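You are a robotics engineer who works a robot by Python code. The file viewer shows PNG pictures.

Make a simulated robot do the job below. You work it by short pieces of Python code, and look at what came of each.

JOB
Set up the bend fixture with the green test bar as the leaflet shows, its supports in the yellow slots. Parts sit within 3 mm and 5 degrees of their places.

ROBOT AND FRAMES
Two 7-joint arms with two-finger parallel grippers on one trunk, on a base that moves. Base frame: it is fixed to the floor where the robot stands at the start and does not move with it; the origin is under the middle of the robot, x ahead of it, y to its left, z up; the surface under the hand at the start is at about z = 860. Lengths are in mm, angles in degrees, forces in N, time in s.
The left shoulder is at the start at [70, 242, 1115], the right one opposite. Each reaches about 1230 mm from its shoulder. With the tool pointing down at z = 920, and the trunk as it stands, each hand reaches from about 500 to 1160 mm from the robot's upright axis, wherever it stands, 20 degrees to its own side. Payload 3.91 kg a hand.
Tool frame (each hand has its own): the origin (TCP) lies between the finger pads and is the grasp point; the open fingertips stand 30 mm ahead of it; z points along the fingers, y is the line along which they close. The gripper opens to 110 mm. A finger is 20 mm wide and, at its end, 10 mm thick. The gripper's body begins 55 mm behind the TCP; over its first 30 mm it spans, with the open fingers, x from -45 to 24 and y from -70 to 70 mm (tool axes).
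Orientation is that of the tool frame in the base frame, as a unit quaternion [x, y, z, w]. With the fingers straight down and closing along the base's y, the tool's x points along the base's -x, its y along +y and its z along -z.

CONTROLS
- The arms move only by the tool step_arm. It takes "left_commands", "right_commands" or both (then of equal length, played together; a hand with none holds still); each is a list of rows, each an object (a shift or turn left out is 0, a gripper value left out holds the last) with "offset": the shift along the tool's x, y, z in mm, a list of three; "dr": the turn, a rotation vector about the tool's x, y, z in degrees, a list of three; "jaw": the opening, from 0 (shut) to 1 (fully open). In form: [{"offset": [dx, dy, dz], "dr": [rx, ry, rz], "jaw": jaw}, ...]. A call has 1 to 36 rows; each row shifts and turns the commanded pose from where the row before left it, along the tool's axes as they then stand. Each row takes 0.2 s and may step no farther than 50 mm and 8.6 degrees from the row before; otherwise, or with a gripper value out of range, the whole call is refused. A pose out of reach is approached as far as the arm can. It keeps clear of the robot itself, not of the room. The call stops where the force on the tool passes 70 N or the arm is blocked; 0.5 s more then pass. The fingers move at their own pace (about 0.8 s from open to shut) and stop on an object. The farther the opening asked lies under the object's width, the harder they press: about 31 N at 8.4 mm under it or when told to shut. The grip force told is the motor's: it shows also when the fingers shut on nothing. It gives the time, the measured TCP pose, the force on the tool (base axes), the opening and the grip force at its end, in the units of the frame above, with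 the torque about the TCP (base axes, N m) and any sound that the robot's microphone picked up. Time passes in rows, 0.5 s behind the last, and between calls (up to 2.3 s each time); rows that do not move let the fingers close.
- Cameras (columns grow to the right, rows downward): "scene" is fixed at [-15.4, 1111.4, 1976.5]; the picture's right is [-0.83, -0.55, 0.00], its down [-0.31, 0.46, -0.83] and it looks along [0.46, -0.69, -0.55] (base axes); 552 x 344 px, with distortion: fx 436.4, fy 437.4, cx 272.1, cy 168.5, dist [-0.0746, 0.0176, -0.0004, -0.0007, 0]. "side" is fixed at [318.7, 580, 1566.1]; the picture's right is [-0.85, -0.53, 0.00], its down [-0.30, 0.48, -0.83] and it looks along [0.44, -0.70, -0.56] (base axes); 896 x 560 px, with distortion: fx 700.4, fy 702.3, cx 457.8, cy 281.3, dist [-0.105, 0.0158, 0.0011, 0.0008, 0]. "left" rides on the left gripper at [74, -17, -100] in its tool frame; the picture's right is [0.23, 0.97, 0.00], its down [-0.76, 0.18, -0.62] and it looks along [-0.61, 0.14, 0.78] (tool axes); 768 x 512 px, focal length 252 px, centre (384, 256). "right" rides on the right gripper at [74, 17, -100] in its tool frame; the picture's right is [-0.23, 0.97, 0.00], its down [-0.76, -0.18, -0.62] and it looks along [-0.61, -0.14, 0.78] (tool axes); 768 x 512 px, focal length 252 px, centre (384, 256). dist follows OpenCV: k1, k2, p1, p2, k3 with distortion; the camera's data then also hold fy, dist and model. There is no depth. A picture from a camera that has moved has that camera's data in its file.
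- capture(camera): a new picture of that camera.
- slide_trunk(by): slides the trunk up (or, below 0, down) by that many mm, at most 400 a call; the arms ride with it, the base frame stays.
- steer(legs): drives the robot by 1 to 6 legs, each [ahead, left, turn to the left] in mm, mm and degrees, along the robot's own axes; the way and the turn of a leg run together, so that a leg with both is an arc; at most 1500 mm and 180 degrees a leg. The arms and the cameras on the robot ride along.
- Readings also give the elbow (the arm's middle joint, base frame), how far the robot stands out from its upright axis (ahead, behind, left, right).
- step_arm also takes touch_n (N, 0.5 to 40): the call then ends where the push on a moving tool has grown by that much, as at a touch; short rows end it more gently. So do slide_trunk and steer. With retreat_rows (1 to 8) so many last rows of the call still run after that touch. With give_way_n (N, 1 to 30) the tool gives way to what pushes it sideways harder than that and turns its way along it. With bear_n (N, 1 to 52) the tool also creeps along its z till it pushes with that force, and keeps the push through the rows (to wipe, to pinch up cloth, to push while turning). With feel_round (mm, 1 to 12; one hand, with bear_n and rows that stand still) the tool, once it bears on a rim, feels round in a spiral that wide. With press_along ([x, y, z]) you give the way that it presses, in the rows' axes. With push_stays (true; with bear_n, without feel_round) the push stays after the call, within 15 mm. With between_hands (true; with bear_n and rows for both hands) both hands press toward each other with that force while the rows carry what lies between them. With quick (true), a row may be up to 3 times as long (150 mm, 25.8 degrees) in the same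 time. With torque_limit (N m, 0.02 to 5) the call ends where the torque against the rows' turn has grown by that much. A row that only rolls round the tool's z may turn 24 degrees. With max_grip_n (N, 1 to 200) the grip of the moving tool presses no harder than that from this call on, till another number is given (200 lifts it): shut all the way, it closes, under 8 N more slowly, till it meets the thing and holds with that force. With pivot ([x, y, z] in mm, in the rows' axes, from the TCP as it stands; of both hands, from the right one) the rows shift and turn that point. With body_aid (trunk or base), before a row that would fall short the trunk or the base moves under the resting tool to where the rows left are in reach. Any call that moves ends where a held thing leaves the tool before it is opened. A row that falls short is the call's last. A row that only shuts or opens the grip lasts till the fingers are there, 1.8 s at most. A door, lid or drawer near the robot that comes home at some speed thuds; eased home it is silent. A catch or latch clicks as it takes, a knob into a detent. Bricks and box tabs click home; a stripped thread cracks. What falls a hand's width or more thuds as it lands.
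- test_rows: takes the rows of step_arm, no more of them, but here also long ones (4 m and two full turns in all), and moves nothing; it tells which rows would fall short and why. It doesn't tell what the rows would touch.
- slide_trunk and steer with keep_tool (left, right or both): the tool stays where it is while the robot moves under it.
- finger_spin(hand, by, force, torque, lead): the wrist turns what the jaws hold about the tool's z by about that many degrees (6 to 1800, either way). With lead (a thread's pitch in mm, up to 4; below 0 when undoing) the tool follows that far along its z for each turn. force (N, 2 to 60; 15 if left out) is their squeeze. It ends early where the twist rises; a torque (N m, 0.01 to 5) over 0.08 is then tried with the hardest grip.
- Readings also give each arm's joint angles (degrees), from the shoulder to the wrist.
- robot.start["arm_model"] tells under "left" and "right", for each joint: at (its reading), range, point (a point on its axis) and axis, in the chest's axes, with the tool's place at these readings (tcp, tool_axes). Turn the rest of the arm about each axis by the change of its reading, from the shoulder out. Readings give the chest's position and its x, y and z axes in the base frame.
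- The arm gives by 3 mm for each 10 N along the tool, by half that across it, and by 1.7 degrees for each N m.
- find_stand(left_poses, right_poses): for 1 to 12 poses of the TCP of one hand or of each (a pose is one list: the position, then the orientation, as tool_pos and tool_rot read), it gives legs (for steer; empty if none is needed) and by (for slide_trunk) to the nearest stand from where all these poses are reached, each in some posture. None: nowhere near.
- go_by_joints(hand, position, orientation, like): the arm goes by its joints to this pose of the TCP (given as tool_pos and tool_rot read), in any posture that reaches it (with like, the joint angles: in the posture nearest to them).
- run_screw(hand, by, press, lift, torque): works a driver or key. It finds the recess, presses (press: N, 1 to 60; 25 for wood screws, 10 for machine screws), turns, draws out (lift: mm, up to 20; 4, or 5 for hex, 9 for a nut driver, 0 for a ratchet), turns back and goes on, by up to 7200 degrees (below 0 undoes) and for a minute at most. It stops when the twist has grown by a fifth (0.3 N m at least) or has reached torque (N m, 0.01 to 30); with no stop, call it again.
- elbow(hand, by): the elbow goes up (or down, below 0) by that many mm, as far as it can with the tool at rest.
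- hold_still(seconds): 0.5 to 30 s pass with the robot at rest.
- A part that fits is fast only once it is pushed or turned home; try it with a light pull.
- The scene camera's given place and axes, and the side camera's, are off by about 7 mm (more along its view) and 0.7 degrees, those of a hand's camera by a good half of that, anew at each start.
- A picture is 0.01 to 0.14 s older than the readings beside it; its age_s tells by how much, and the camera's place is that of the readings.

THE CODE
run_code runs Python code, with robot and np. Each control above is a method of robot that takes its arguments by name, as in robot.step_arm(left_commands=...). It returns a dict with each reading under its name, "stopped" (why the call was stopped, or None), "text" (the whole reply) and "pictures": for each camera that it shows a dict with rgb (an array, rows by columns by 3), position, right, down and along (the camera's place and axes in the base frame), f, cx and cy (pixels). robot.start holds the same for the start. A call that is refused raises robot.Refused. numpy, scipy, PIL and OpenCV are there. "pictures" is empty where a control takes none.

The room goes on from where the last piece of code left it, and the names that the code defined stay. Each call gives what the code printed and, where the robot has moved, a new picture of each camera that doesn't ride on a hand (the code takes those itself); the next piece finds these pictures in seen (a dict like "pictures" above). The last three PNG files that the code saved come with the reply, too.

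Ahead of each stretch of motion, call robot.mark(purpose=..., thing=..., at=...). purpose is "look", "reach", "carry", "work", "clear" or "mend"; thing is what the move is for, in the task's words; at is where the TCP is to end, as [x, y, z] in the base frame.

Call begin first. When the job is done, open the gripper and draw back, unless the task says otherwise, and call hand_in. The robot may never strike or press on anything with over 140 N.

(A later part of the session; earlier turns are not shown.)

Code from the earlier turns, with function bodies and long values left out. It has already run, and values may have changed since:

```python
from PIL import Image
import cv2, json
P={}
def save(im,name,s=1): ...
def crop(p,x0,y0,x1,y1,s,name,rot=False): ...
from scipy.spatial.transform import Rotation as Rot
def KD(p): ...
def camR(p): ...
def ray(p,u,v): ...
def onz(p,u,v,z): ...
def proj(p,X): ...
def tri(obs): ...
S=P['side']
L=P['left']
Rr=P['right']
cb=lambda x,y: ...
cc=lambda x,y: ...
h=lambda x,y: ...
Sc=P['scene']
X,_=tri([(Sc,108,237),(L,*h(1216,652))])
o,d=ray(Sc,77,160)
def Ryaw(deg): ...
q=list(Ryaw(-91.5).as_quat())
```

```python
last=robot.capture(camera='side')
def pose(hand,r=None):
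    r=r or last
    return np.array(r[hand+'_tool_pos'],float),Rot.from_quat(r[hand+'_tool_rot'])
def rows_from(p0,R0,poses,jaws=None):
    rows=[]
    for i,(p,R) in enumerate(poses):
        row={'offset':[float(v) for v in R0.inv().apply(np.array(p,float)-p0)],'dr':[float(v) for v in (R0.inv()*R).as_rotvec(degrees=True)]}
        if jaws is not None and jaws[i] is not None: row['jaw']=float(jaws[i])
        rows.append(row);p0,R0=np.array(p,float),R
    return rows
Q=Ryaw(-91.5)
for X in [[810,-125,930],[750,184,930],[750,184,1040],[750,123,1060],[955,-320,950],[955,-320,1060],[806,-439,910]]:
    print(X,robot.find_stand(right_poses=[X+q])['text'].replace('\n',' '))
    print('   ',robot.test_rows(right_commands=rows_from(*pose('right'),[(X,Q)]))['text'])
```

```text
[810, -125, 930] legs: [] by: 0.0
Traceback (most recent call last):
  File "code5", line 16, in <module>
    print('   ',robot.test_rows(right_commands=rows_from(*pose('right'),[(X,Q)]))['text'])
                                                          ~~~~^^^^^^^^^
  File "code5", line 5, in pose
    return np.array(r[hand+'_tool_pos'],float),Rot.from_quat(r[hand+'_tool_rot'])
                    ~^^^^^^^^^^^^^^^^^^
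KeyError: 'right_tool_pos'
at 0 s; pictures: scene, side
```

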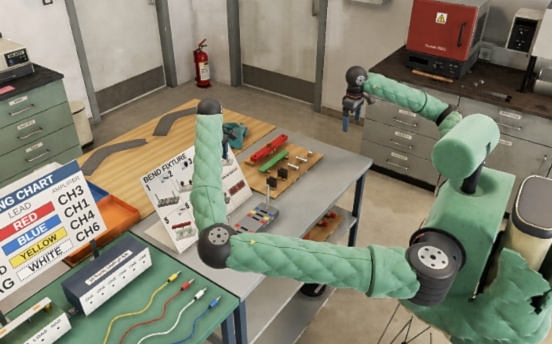

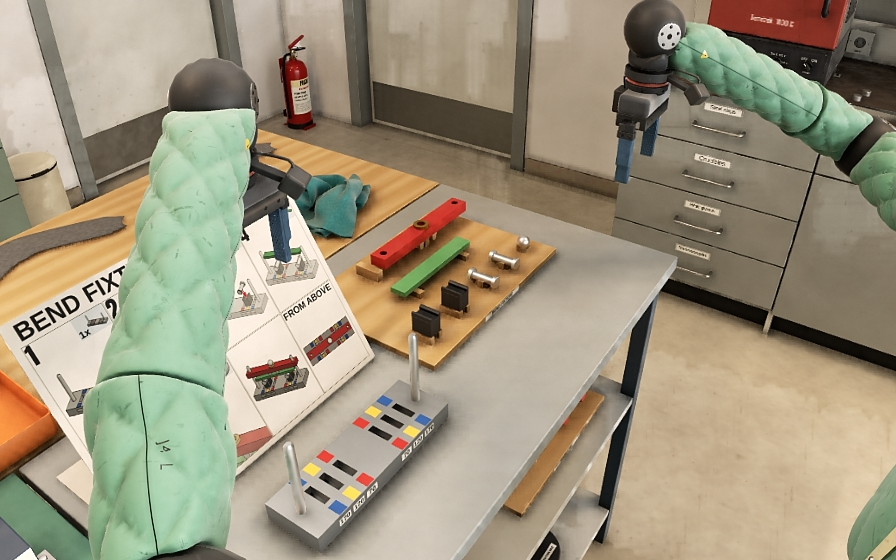

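```python
last=robot.start
for X in [[810,-125,930],[750,184,930],[750,184,1040],[750,123,1060],[955,-320,950],[955,-320,1060],[806,-439,910]]:
    print(X,robot.find_stand(right_poses=[X+q])['text'].replace('\n',' '))
    print('   ',robot.test_rows(right_commands=rows_from(*pose('right'),[(X,Q)]))['text'])
```

```text
[810, -125, 930] legs: [] by: 0.0
    every row is in reach
[750, 184, 930] legs: [] by: 0.0
    every row is in reach
[750, 184, 1040] legs: [] by: 0.0
    right hand would fall short: row 1 (row 1: the arm would meet the other arm; short by 71.0 mm and 10.0 degrees; another posture of the arm reaches the last pose; with body_aid the robot looks for a place from which the rows are in reach)
[750, 123, 1060] legs: [] by: 100.0
    right hand would fall short: row 1 (row 1: the arm would meet the other arm; short by 29.0 mm and 5.0 degrees; the last pose is in reach with the trunk moved by 50.0 mm; with body_aid the robot looks for a place from which the rows are in reach)
[955, -320, 950] legs: [[75.0, 0.0, 0.0]] by: 0.0
    every row is in reach
[955, -320, 1060] legs: [[75.0, 0.0, 0.0]] by: 0.0
    every row is in reach
[806, -439, 910] legs: [] by: 0.0
    every row is in reach
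at 0 s; pictures: scene, side
```

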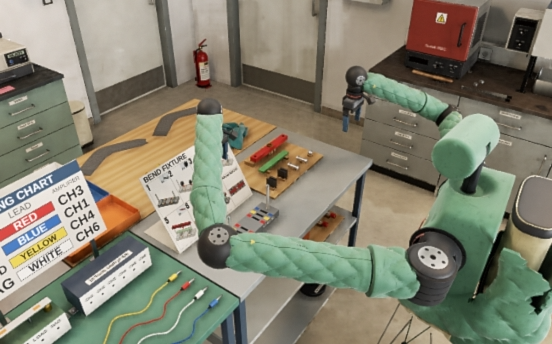

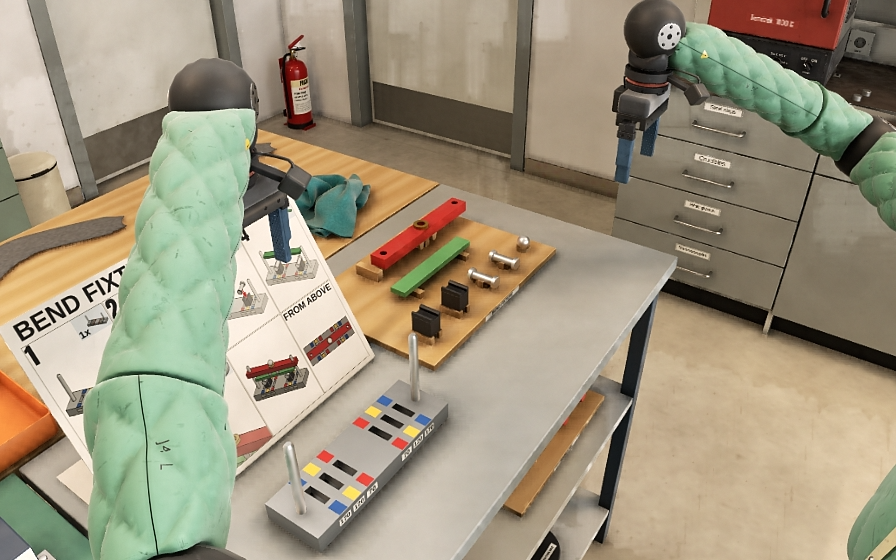

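```python
from scipy.spatial.transform import Slerp
o,d=ray(S,*cc(232,735)); b=onz(S,*cc(308,1145),885); t=((b-o)[:2]@d[:2])/(d[:2]@d[:2]); print('post top',o+d*t)
for z in (915,920):
    print([onz(S,*cb(*a),z) for a in [(431,795),(545,840),(601,787),(487,745)]])
def path(p0,R0,pts,R1=None,step=40,rstep=7.5,blend=40,nmin=2,rot_span=(0,1)):
    pts=[np.array(p0,float)]+[np.array(p,float) for p in pts]
    dense=[pts[0]]
    for i in range(1,len(pts)-1):
        a,b,c=pts[i-1:i+2]; la=np.linalg.norm(b-a); lc=np.linalg.norm(c-b)
        s=b+(a-b)/la*min(blend,la/2); e=b+(c-b)/lc*min(blend,lc/2)
        for t in np.linspace(0,1,12): dense.append((1-t)**2*s+2*t*(1-t)*b+t*t*e)
    dense.append(pts[-1]); dense=np.array(dense)
    s=np.r_[0,np.cumsum(np.linalg.norm(np.diff(dense,axis=0),axis=1))]
    R1=R0 if R1 is None else R1
    ang=np.degrees((R0.inv()*R1).magnitude())/(rot_span[1]-rot_span[0])
    n=nmin
    while True:
        w=np.minimum(1,np.minimum(np.arange(1,n+1),np.arange(n,0,-1))/2.5); w/=w.sum()
        if w.max()*s[-1]<=step and w.max()*ang<=rstep: break
        n+=1
    u=np.clip(np.cumsum(w),0,1); sl=Slerp([0,1],Rot.concatenate([R0,R1]))
    return [(np.array([np.interp(t*s[-1],s,dense[:,k]) for k in range(3)]),sl(float(np.clip((t-rot_span[0])/(rot_span[1]-rot_span[0]),0,1)))) for t in u]
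def rep(r,hand='right'):
    p,R=pose(hand,r); e=(R*Rot.from_quat([0,1,0,0]).inv()).as_euler('xyz',degrees=True)
    print('t',r['time'],'stop',r['stopped'],'pos',p,'eul',np.round(e,2).tolist(),'F',r[hand+'_ft_force'],'T',r[hand+'_wrist_torque'],'open',r[hand+'_opening'],'grip',r[hand+'_grasp_force'])
    for k in r:
        if k not in robot.start: print('  ',k,r[k])
pr=path(*pose('right'),[[814,-128,1010]],Q)
pl=path(*pose('left'),[[680,450,1110]],Ryaw(-25),nmin=len(pr))
rr=rows_from(*pose('right'),pr,[0.62]*len(pr)); rl=rows_from(*pose('left'),pl)
print(len(rr),len(rl),robot.test_rows(right_commands=rr,left_commands=rl)['text'])
```

```text
post top [ 748.6  236.4 1001.2]
[array([ 838.2, -117.8,  915. ]), array([ 802.7, -117.6,  915. ]), array([ 802.9, -143.9,  915. ]), array([ 838.2, -143.4,  915. ])]
[array([ 834.2, -112.5,  920. ]), array([ 799. , -112.3,  920. ]), array([ 799.1, -138.4,  920. ]), array([ 834.2, -137.9,  920. ])]
14 14 every row is in reach
at 0 s; pictures: scene, side
```

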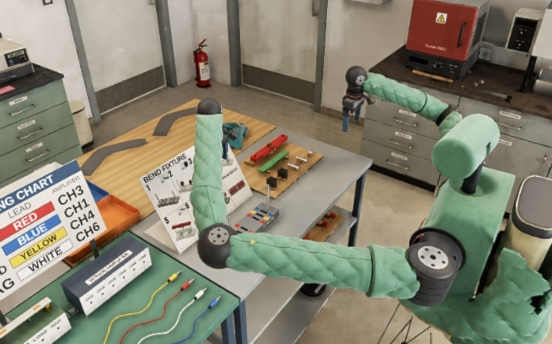

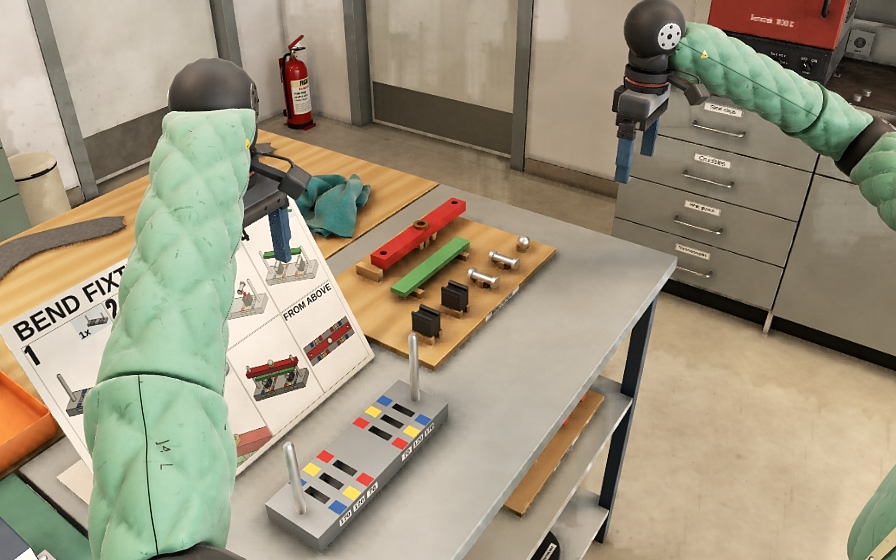

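```python
pr=path(*pose('right'),[[815,-126,1000]],Q)
pl=path(*pose('left'),[[680,450,1110]],Ryaw(-25),nmin=len(pr))
rr=rows_from(*pose('right'),pr,[0.6]*len(pr)); rl=rows_from(*pose('left'),pl)
robot.mark(purpose='reach',thing='first support',at=[815,-126,1000])
last=robot.step_arm(right_commands=rr,left_commands=rl)
print(last['text'])
V={'S0':dict(S,cam='side'),'C0':dict(Sc,cam='scene'),'L0':dict(L,cam='left',tool=pose('left',robot.start)),'R0':dict(Rr,cam='right',tool=pose('right',robot.start))}
def cap(cam,name,n=3):
    ps=[robot.capture(camera=cam)['pictures'][cam] for i in range(n)]
    p=dict(ps[-1],cam=cam); p['rgb']=np.mean([x['rgb'] for x in ps],axis=0).round().astype(np.uint8)
    if cam in('left','right'): p['tool']=pose(cam)
    V[name]=p; return p
cap('right','R1');cap('left','L1');cap('side','S1')
print(V['R1']['position'])
save(V['R1']['rgb'],'a.png',2);save(V['L1']['rgb'],'b.png',2);crop(V['S1'],0,160,600,560,3,'c.png')
```

```text
time: 4.1
left_tool_pos: [677.9, 452.0, 1111.2]
left_tool_rot: [0.215, 0.977, 0.001, -0.001]
left_ft_force: [-0.1, 0.2, 0.3]
left_wrist_torque: [0.01, -0.02, 0.02]
left_opening: 109.9
left_grasp_force: 0.1
left_joint angles: [98.3, 69.7, -78.4, 109.7, -80.8, 107.0, -163.3]
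left_elbow: [285.6, 738.0, 1157.4]
right_tool_pos: [813.0, -125.0, 1002.8]
right_tool_rot: [0.715, 0.7, 0.001, 0.001]
right_ft_force: [-0.1, -0.5, 0.1]
right_wrist_torque: [0.02, -0.02, 0.01]
right_opening: 66.1
right_grasp_force: 0.0
right_joint angles: [87.6, 36.5, -77.4, 97.1, -91.2, 100.7, -28.5]
right_elbow: [526.3, -533.2, 1103.4]
left joints allow a turn about the tool's z of: [0.0, -330.0]
right joints allow a turn about the tool's z of: [200.0, -140.0]
trunk travel left (down, up): [-560.0, 380.0]
robot x, y, heading: [-2.9, -1.9, -0.1]
stands out: [872.0, 270.0, 827.0, 622.0]
chest position: [9.9, 2.1, 1114.1]
chest axes: [[1.0, 0.0001, -0.0093], [-0.0001, 1.0, -0.002], [0.0093, 0.002, 1.0]]
[ 832.1  -53.2 1104. ]
at 4 s; pictures: scene, side, a.png, b.png, c.png
```

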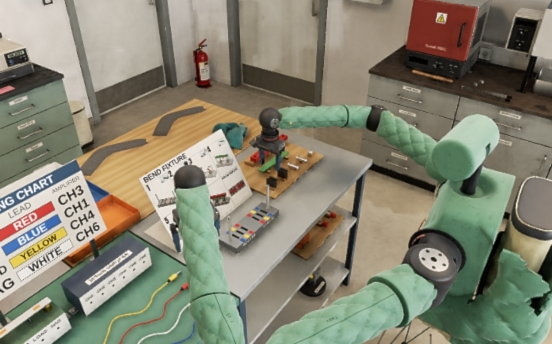

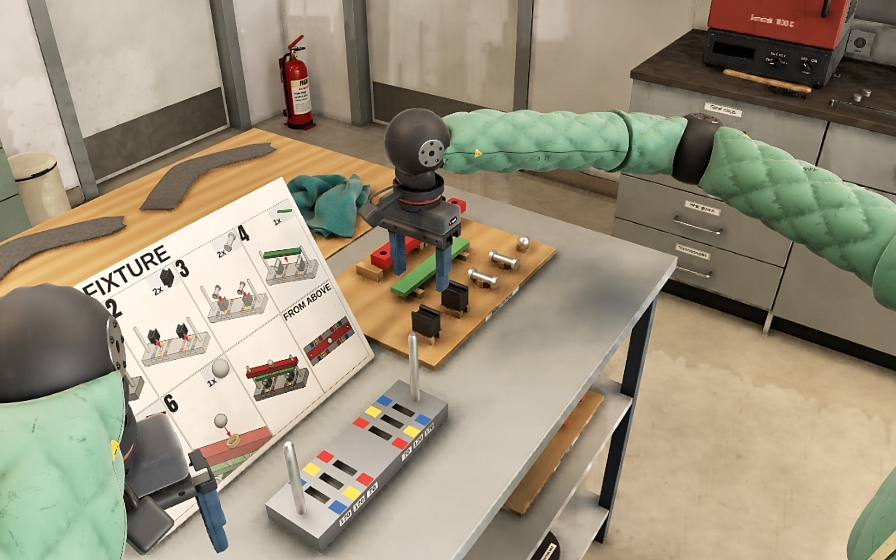

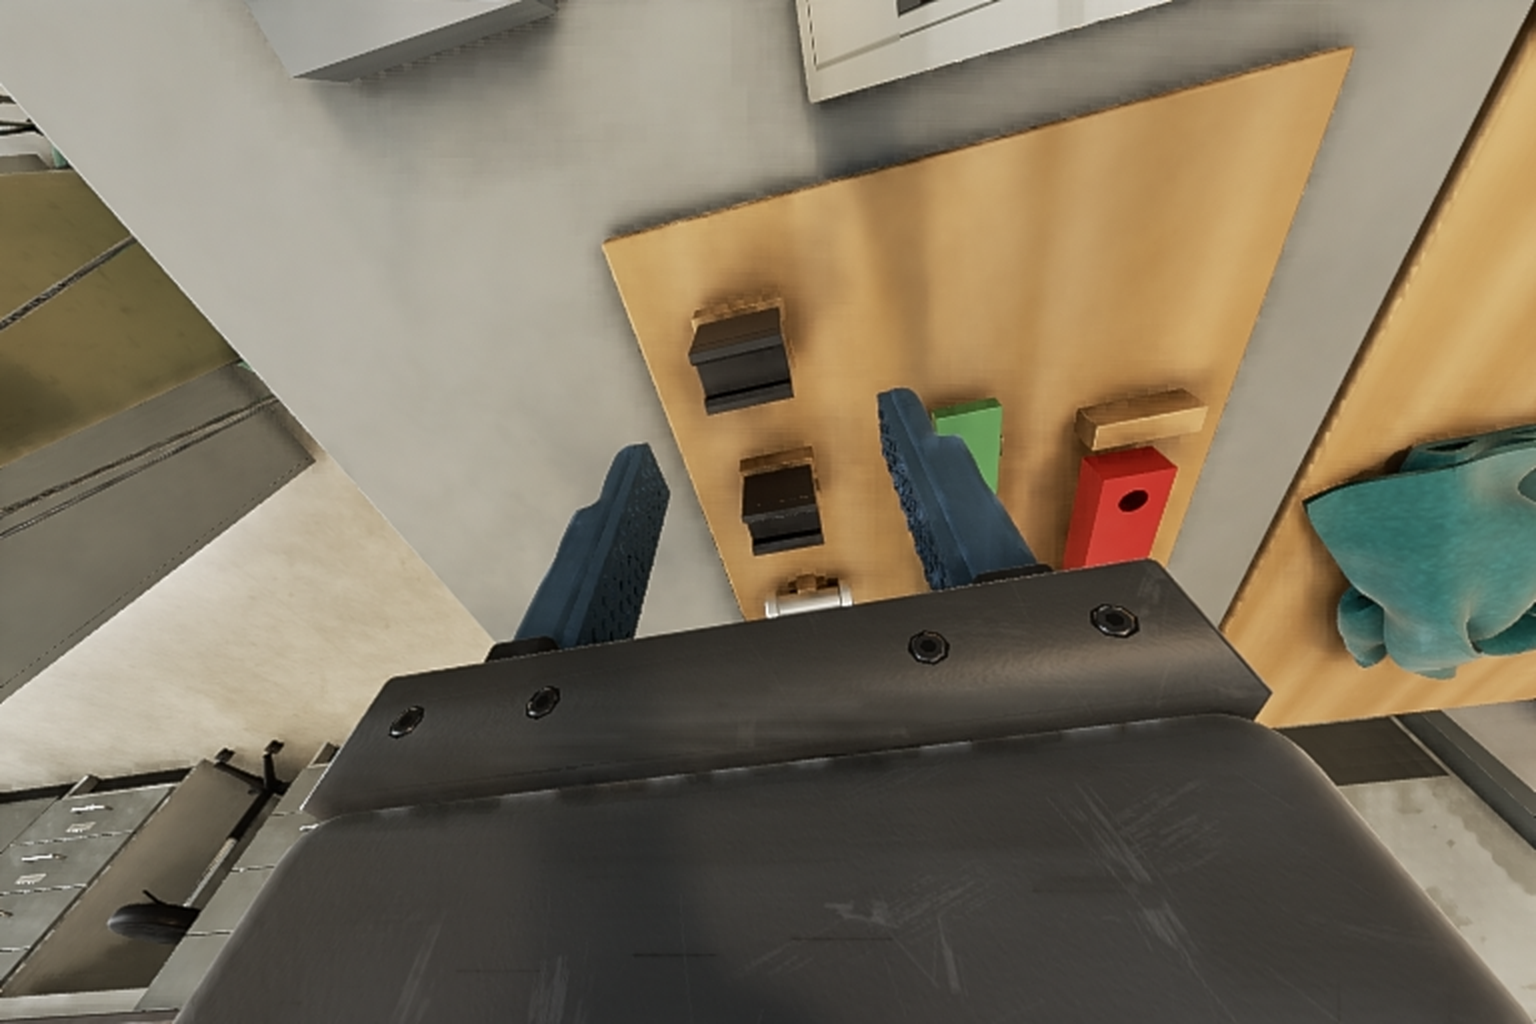

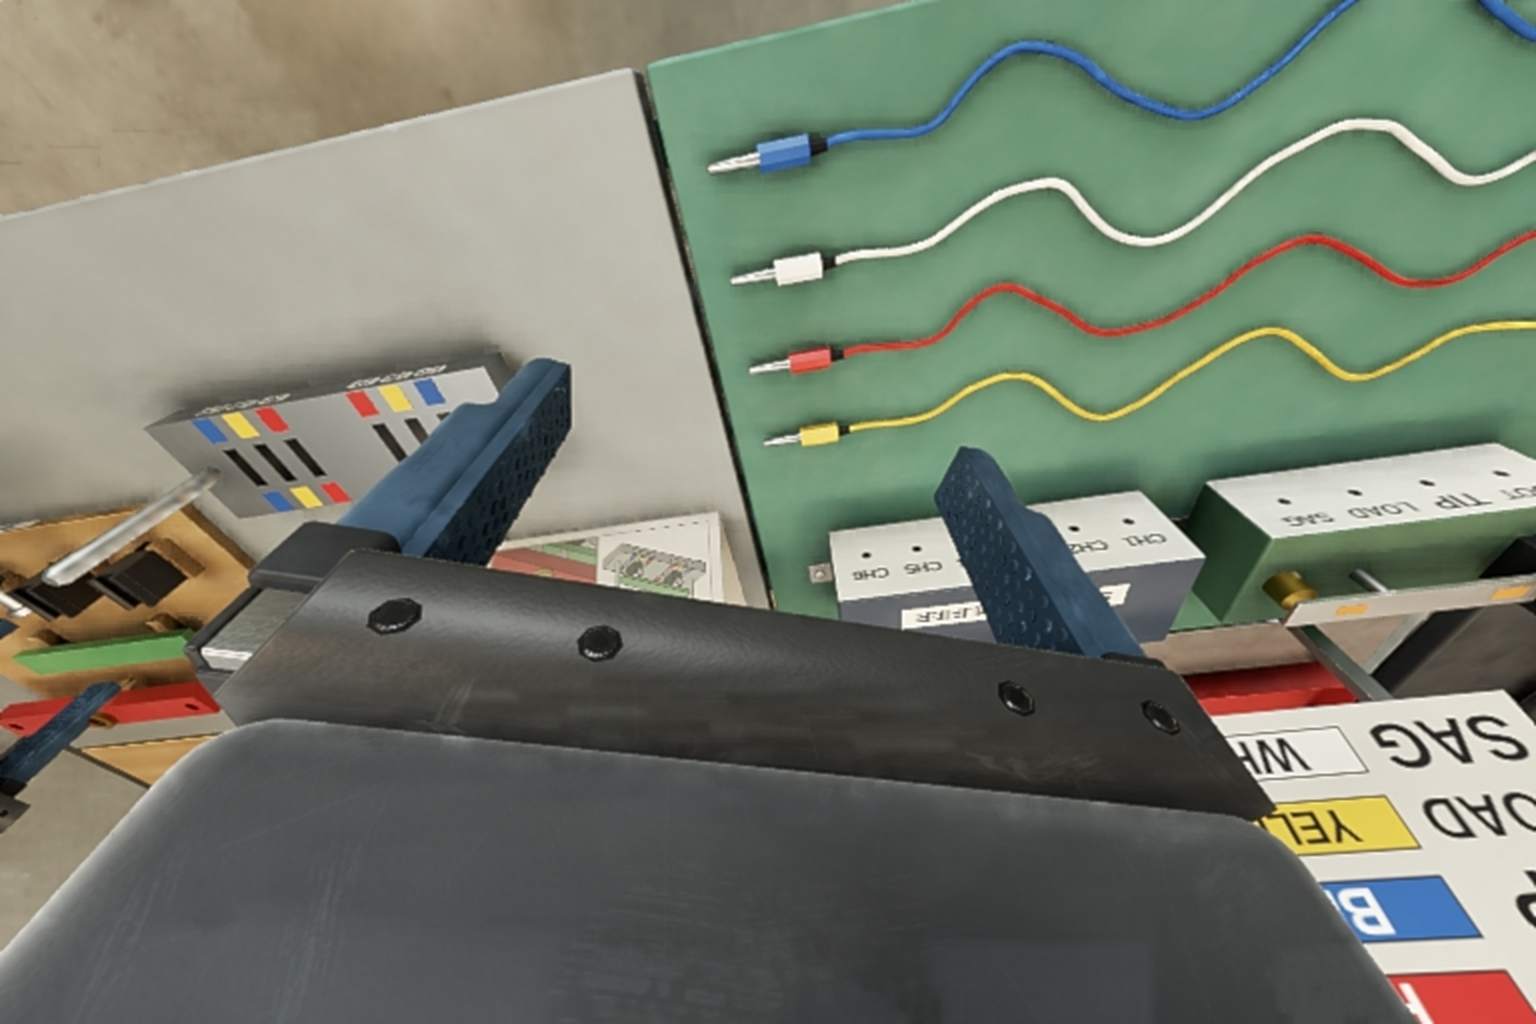

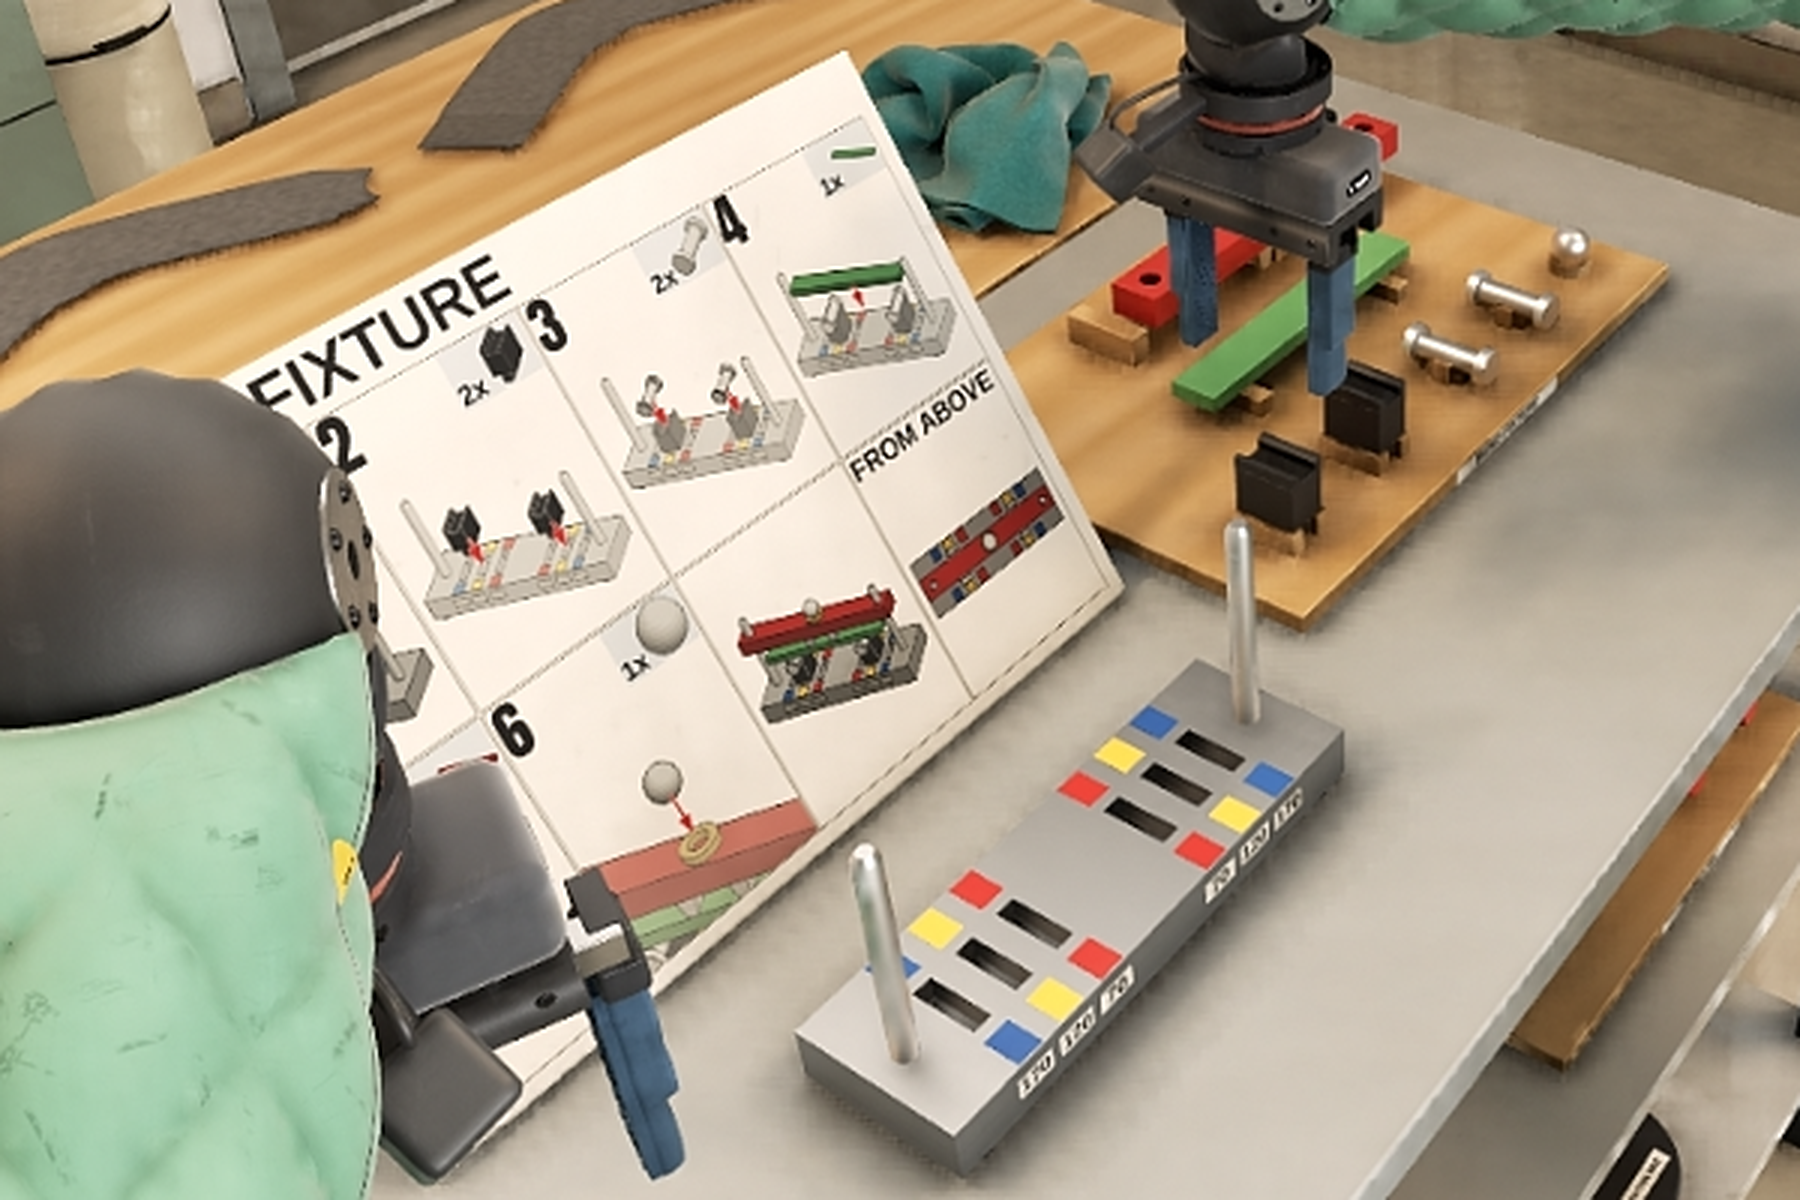

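```python
r=robot.capture(camera='right'); print(r.keys(), r['text'], r['pictures']['right']['position'])
np.set_printoptions(precision=2)
for k in ['R0','R1','L0','L1']:
    p=V[k]; t,R=p['tool']
    print(k,R.inv().apply(p['position']-t),np.round(R.inv().apply(camR(p)),4).tolist())
from PIL import ImageDraw
def zoom(p,x0,y0,x1,y1,s,name=None,gam=1.0,pts=None,tick=10,lines=None):
    a=p['rgb'][y0:y1,x0:x1].astype(float)/255
    im=Image.fromarray((a**gam*255).astype(np.uint8)).resize(((x1-x0)*s,(y1-y0)*s),Image.BICUBIC)
    d=ImageDraw.Draw(im); f=lambda u,v:((u-x0+.5)*s,(v-y0+.5)*s)
    if pts is not None:
        for u,v in pts:
            x,y=f(u,v); d.line([x-4,y,x+4,y],fill=(0,255,255)); d.line([x,y-4,x,y+4],fill=(0,255,255))
    for ln in (lines or []):
        d.line([f(*a) for a in ln],fill=(0,255,255))
    if name: im.save(name)
    return im
zoom(V['R1'],290,100,620,320,5,'a.png',0.6)
zoom(V['R0'],520,160,680,270,10,'b.png',0.6)
zoom(V['S0'],385,260,495,380,10,'c.png',0.6)
```

```text
dict_keys(['stopped', 'text', 'taken', 'pictures']) taken [ 832.1  -53.2 1104. ]
R0 [  74.03   15.45 -100.  ] [[-0.2255, 0.9743, -0.0013], [-0.76, -0.1768, -0.6254], [-0.6096, -0.1401, 0.7803]]
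R1 [  72.19   17.86 -101.15] [[-0.2297, 0.9732, 0.0012], [-0.7634, -0.1794, -0.6206], [-0.6038, -0.1437, 0.7842]]
L0 [  74.6   -15.5  -100.23] [[0.2281, 0.9736, 0.0021], [-0.7615, 0.1797, -0.6227], [-0.6067, 0.1404, 0.7825]]
L1 [ 73.45 -16.41 -99.85] [[0.2262, 0.9741, 0.0017], [-0.7614, 0.1779, -0.6233], [-0.6075, 0.1397, 0.782]]
at 4 s; pictures: a.png, b.png, c.png
```

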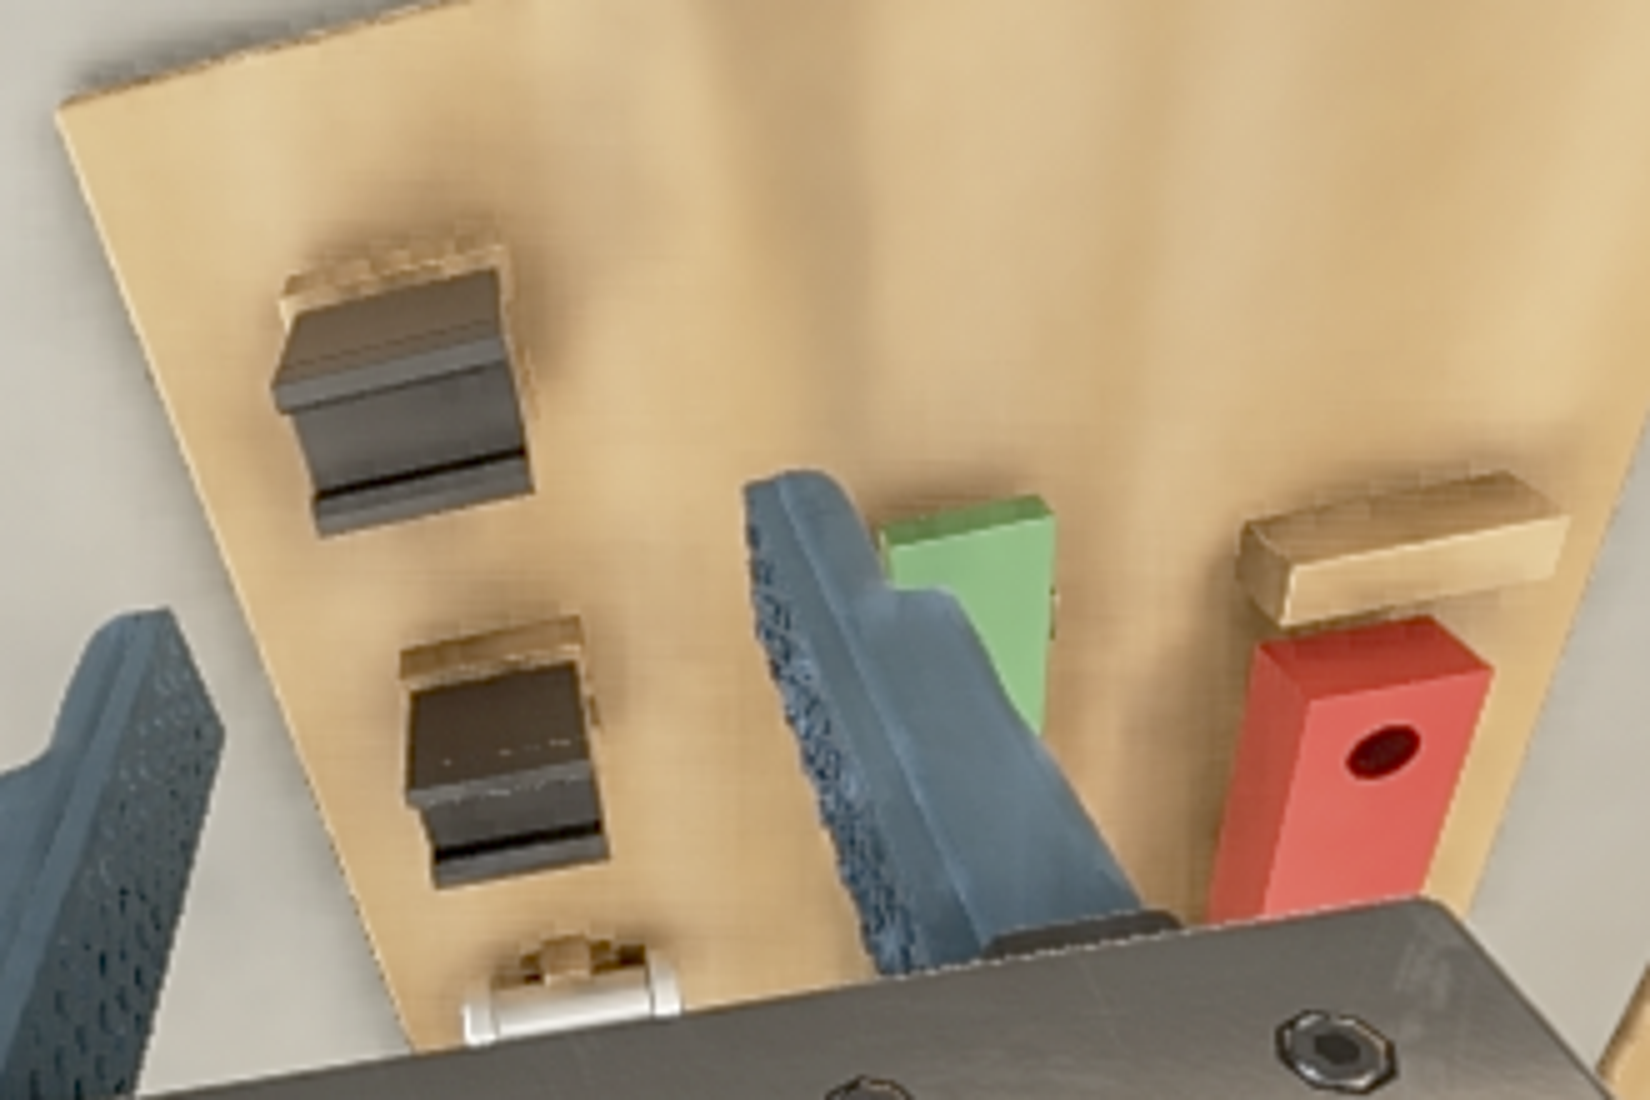

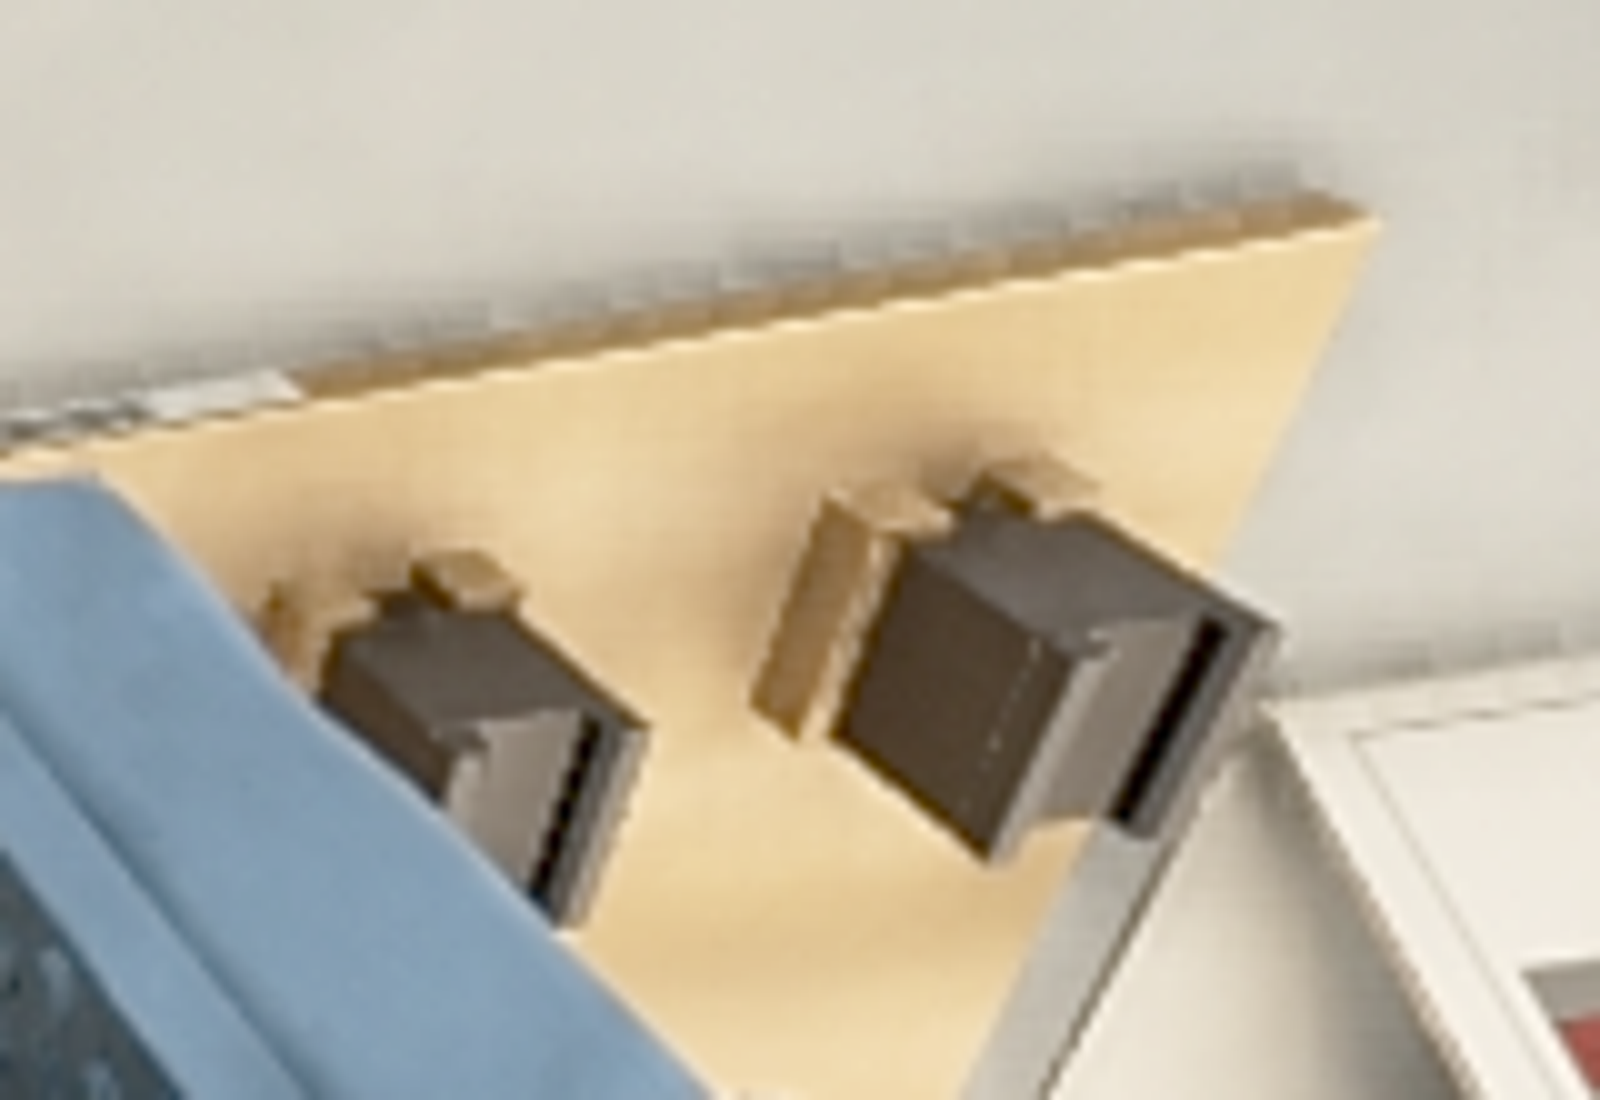

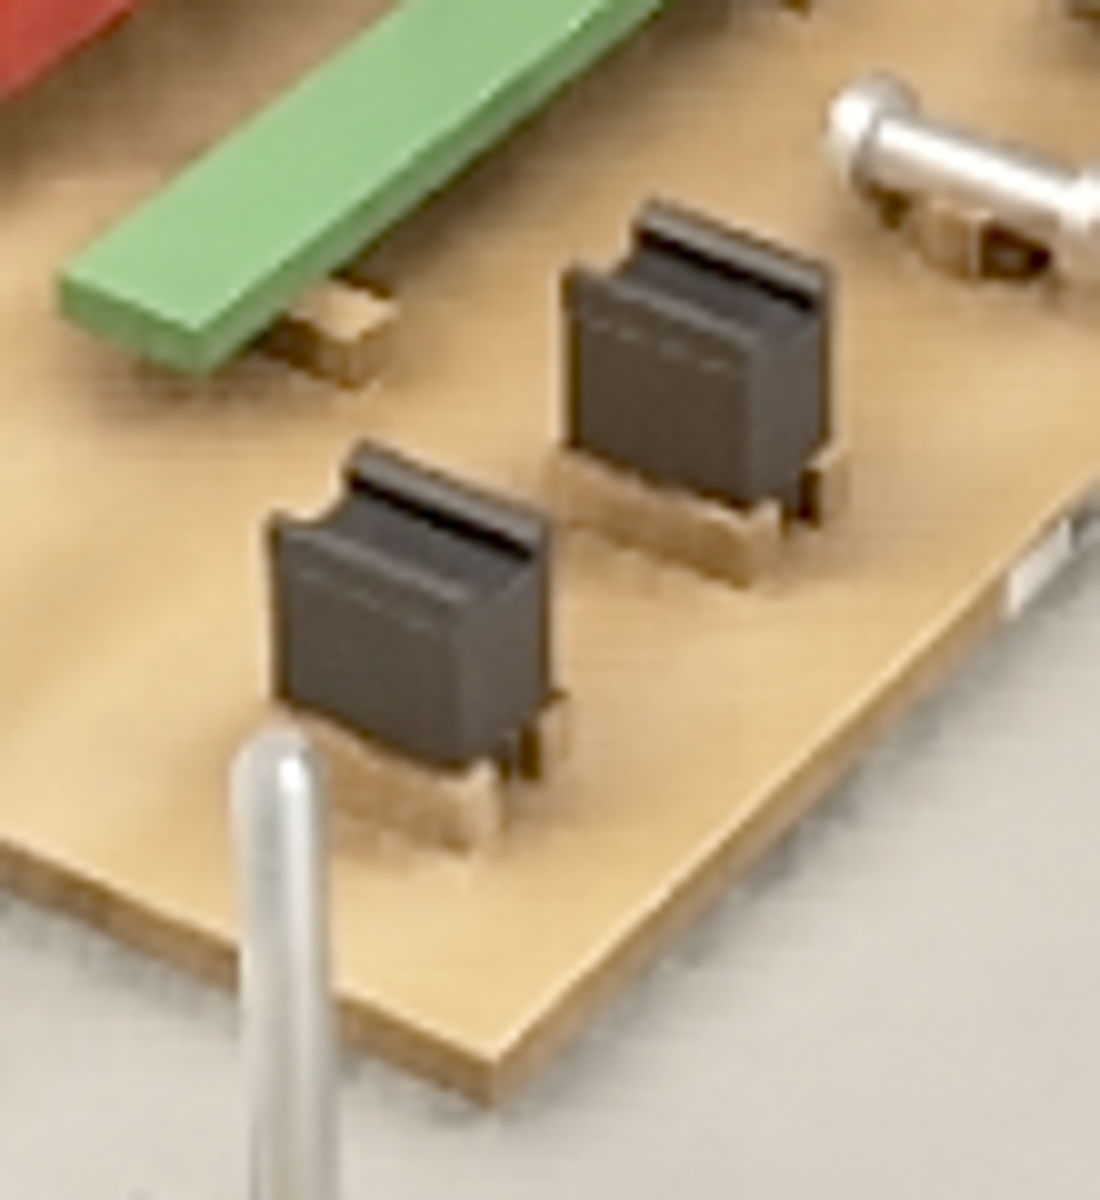

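```python
from scipy.optimize import least_squares
az=np.radians(13.17); el=np.arccos(0.78245)
def mount(sg):
    r=np.array([-sg*np.sin(az),np.cos(az),0]); a=np.array([-np.sin(el)*np.cos(az),-sg*np.sin(el)*np.sin(az),np.cos(el)])
    return np.array([74,sg*17.3,-100.]),np.array([r,np.cross(a,r),a])
MO={'right':mount(1),'left':mount(-1)}
def toolfrom(p,cam):
    t,M=MO[cam]; R=Rot.from_matrix(camR(p).T@M); return np.array(p['position'])-R.apply(t),R
def eul(R): return (R*Rot.from_quat([0,1,0,0]).inv()).as_euler('xyz',degrees=True)
for k in ['R0','R1','L0','L1']:
    V[k]['tool']=toolfrom(V[k],V[k]['cam']); print(k,V[k]['tool'][0],eul(V[k]['tool'][1]))
def tp(k,x): t,R=V[k]['tool']; return t+R.apply(x)
for k,w in(('R0',55),('R1',33)):
    print(k,(proj(V[k],tp(k,[[10,-w,30],[-10,-w,30],[10,w,30],[-10,w,30]]))+.5)*2)
ims=[zoom(V['R0'],250,210,330,290,8,gam=.7),zoom(V['R0'],460,170,540,250,8,gam=.7),zoom(V['R1'],280,210,360,290,8,gam=.7),zoom(V['R1'],420,180,500,260,8,gam=.7)]
def mosaic(ims,name,nc=2):
    w=max(i.width for i in ims);hh=max(i.height for i in ims);m=Image.new('RGB',(w*nc,hh*((len(ims)+nc-1)//nc)))
    for i,im in enumerate(ims): m.paste(im,(i%nc*w,i//nc*hh))
    m.save(name)
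mosaic(ims,'a.png')
mosaic([zoom(V['S0'],600,115,680,195,8,gam=.7),zoom(V['S1'],380,220,460,300,8,gam=.7),zoom(V['S0'],240,195,320,275,8,gam=.7),zoom(V['S1'],170,480,250,560,8,gam=.7)],'b.png')
zoom(V['L1'],0,160,280,380,6,'c.png')
```

```text
R0 [ 609.88 -440.53 1113.77] [0.03 0.02 0.02]
R1 [ 813.31 -126.49 1003.74] [  0.13   0.17 -91.33]
L0 [ 876.75  139.11 1128.94] [-0.   -0.03  0.02]
L1 [ 678.79  452.26 1111.11] [  0.     0.07 -24.92]
R0 [[582.28 448.43]
 [610.29 500.42]
 [960.39 367.81]
 [960.23 431.94]]
R1 [[651.49 433.66]
 [674.79 487.78]
 [877.9  385.37]
 [884.39 446.75]]
at 4 s; pictures: a.png, b.png, c.png
```

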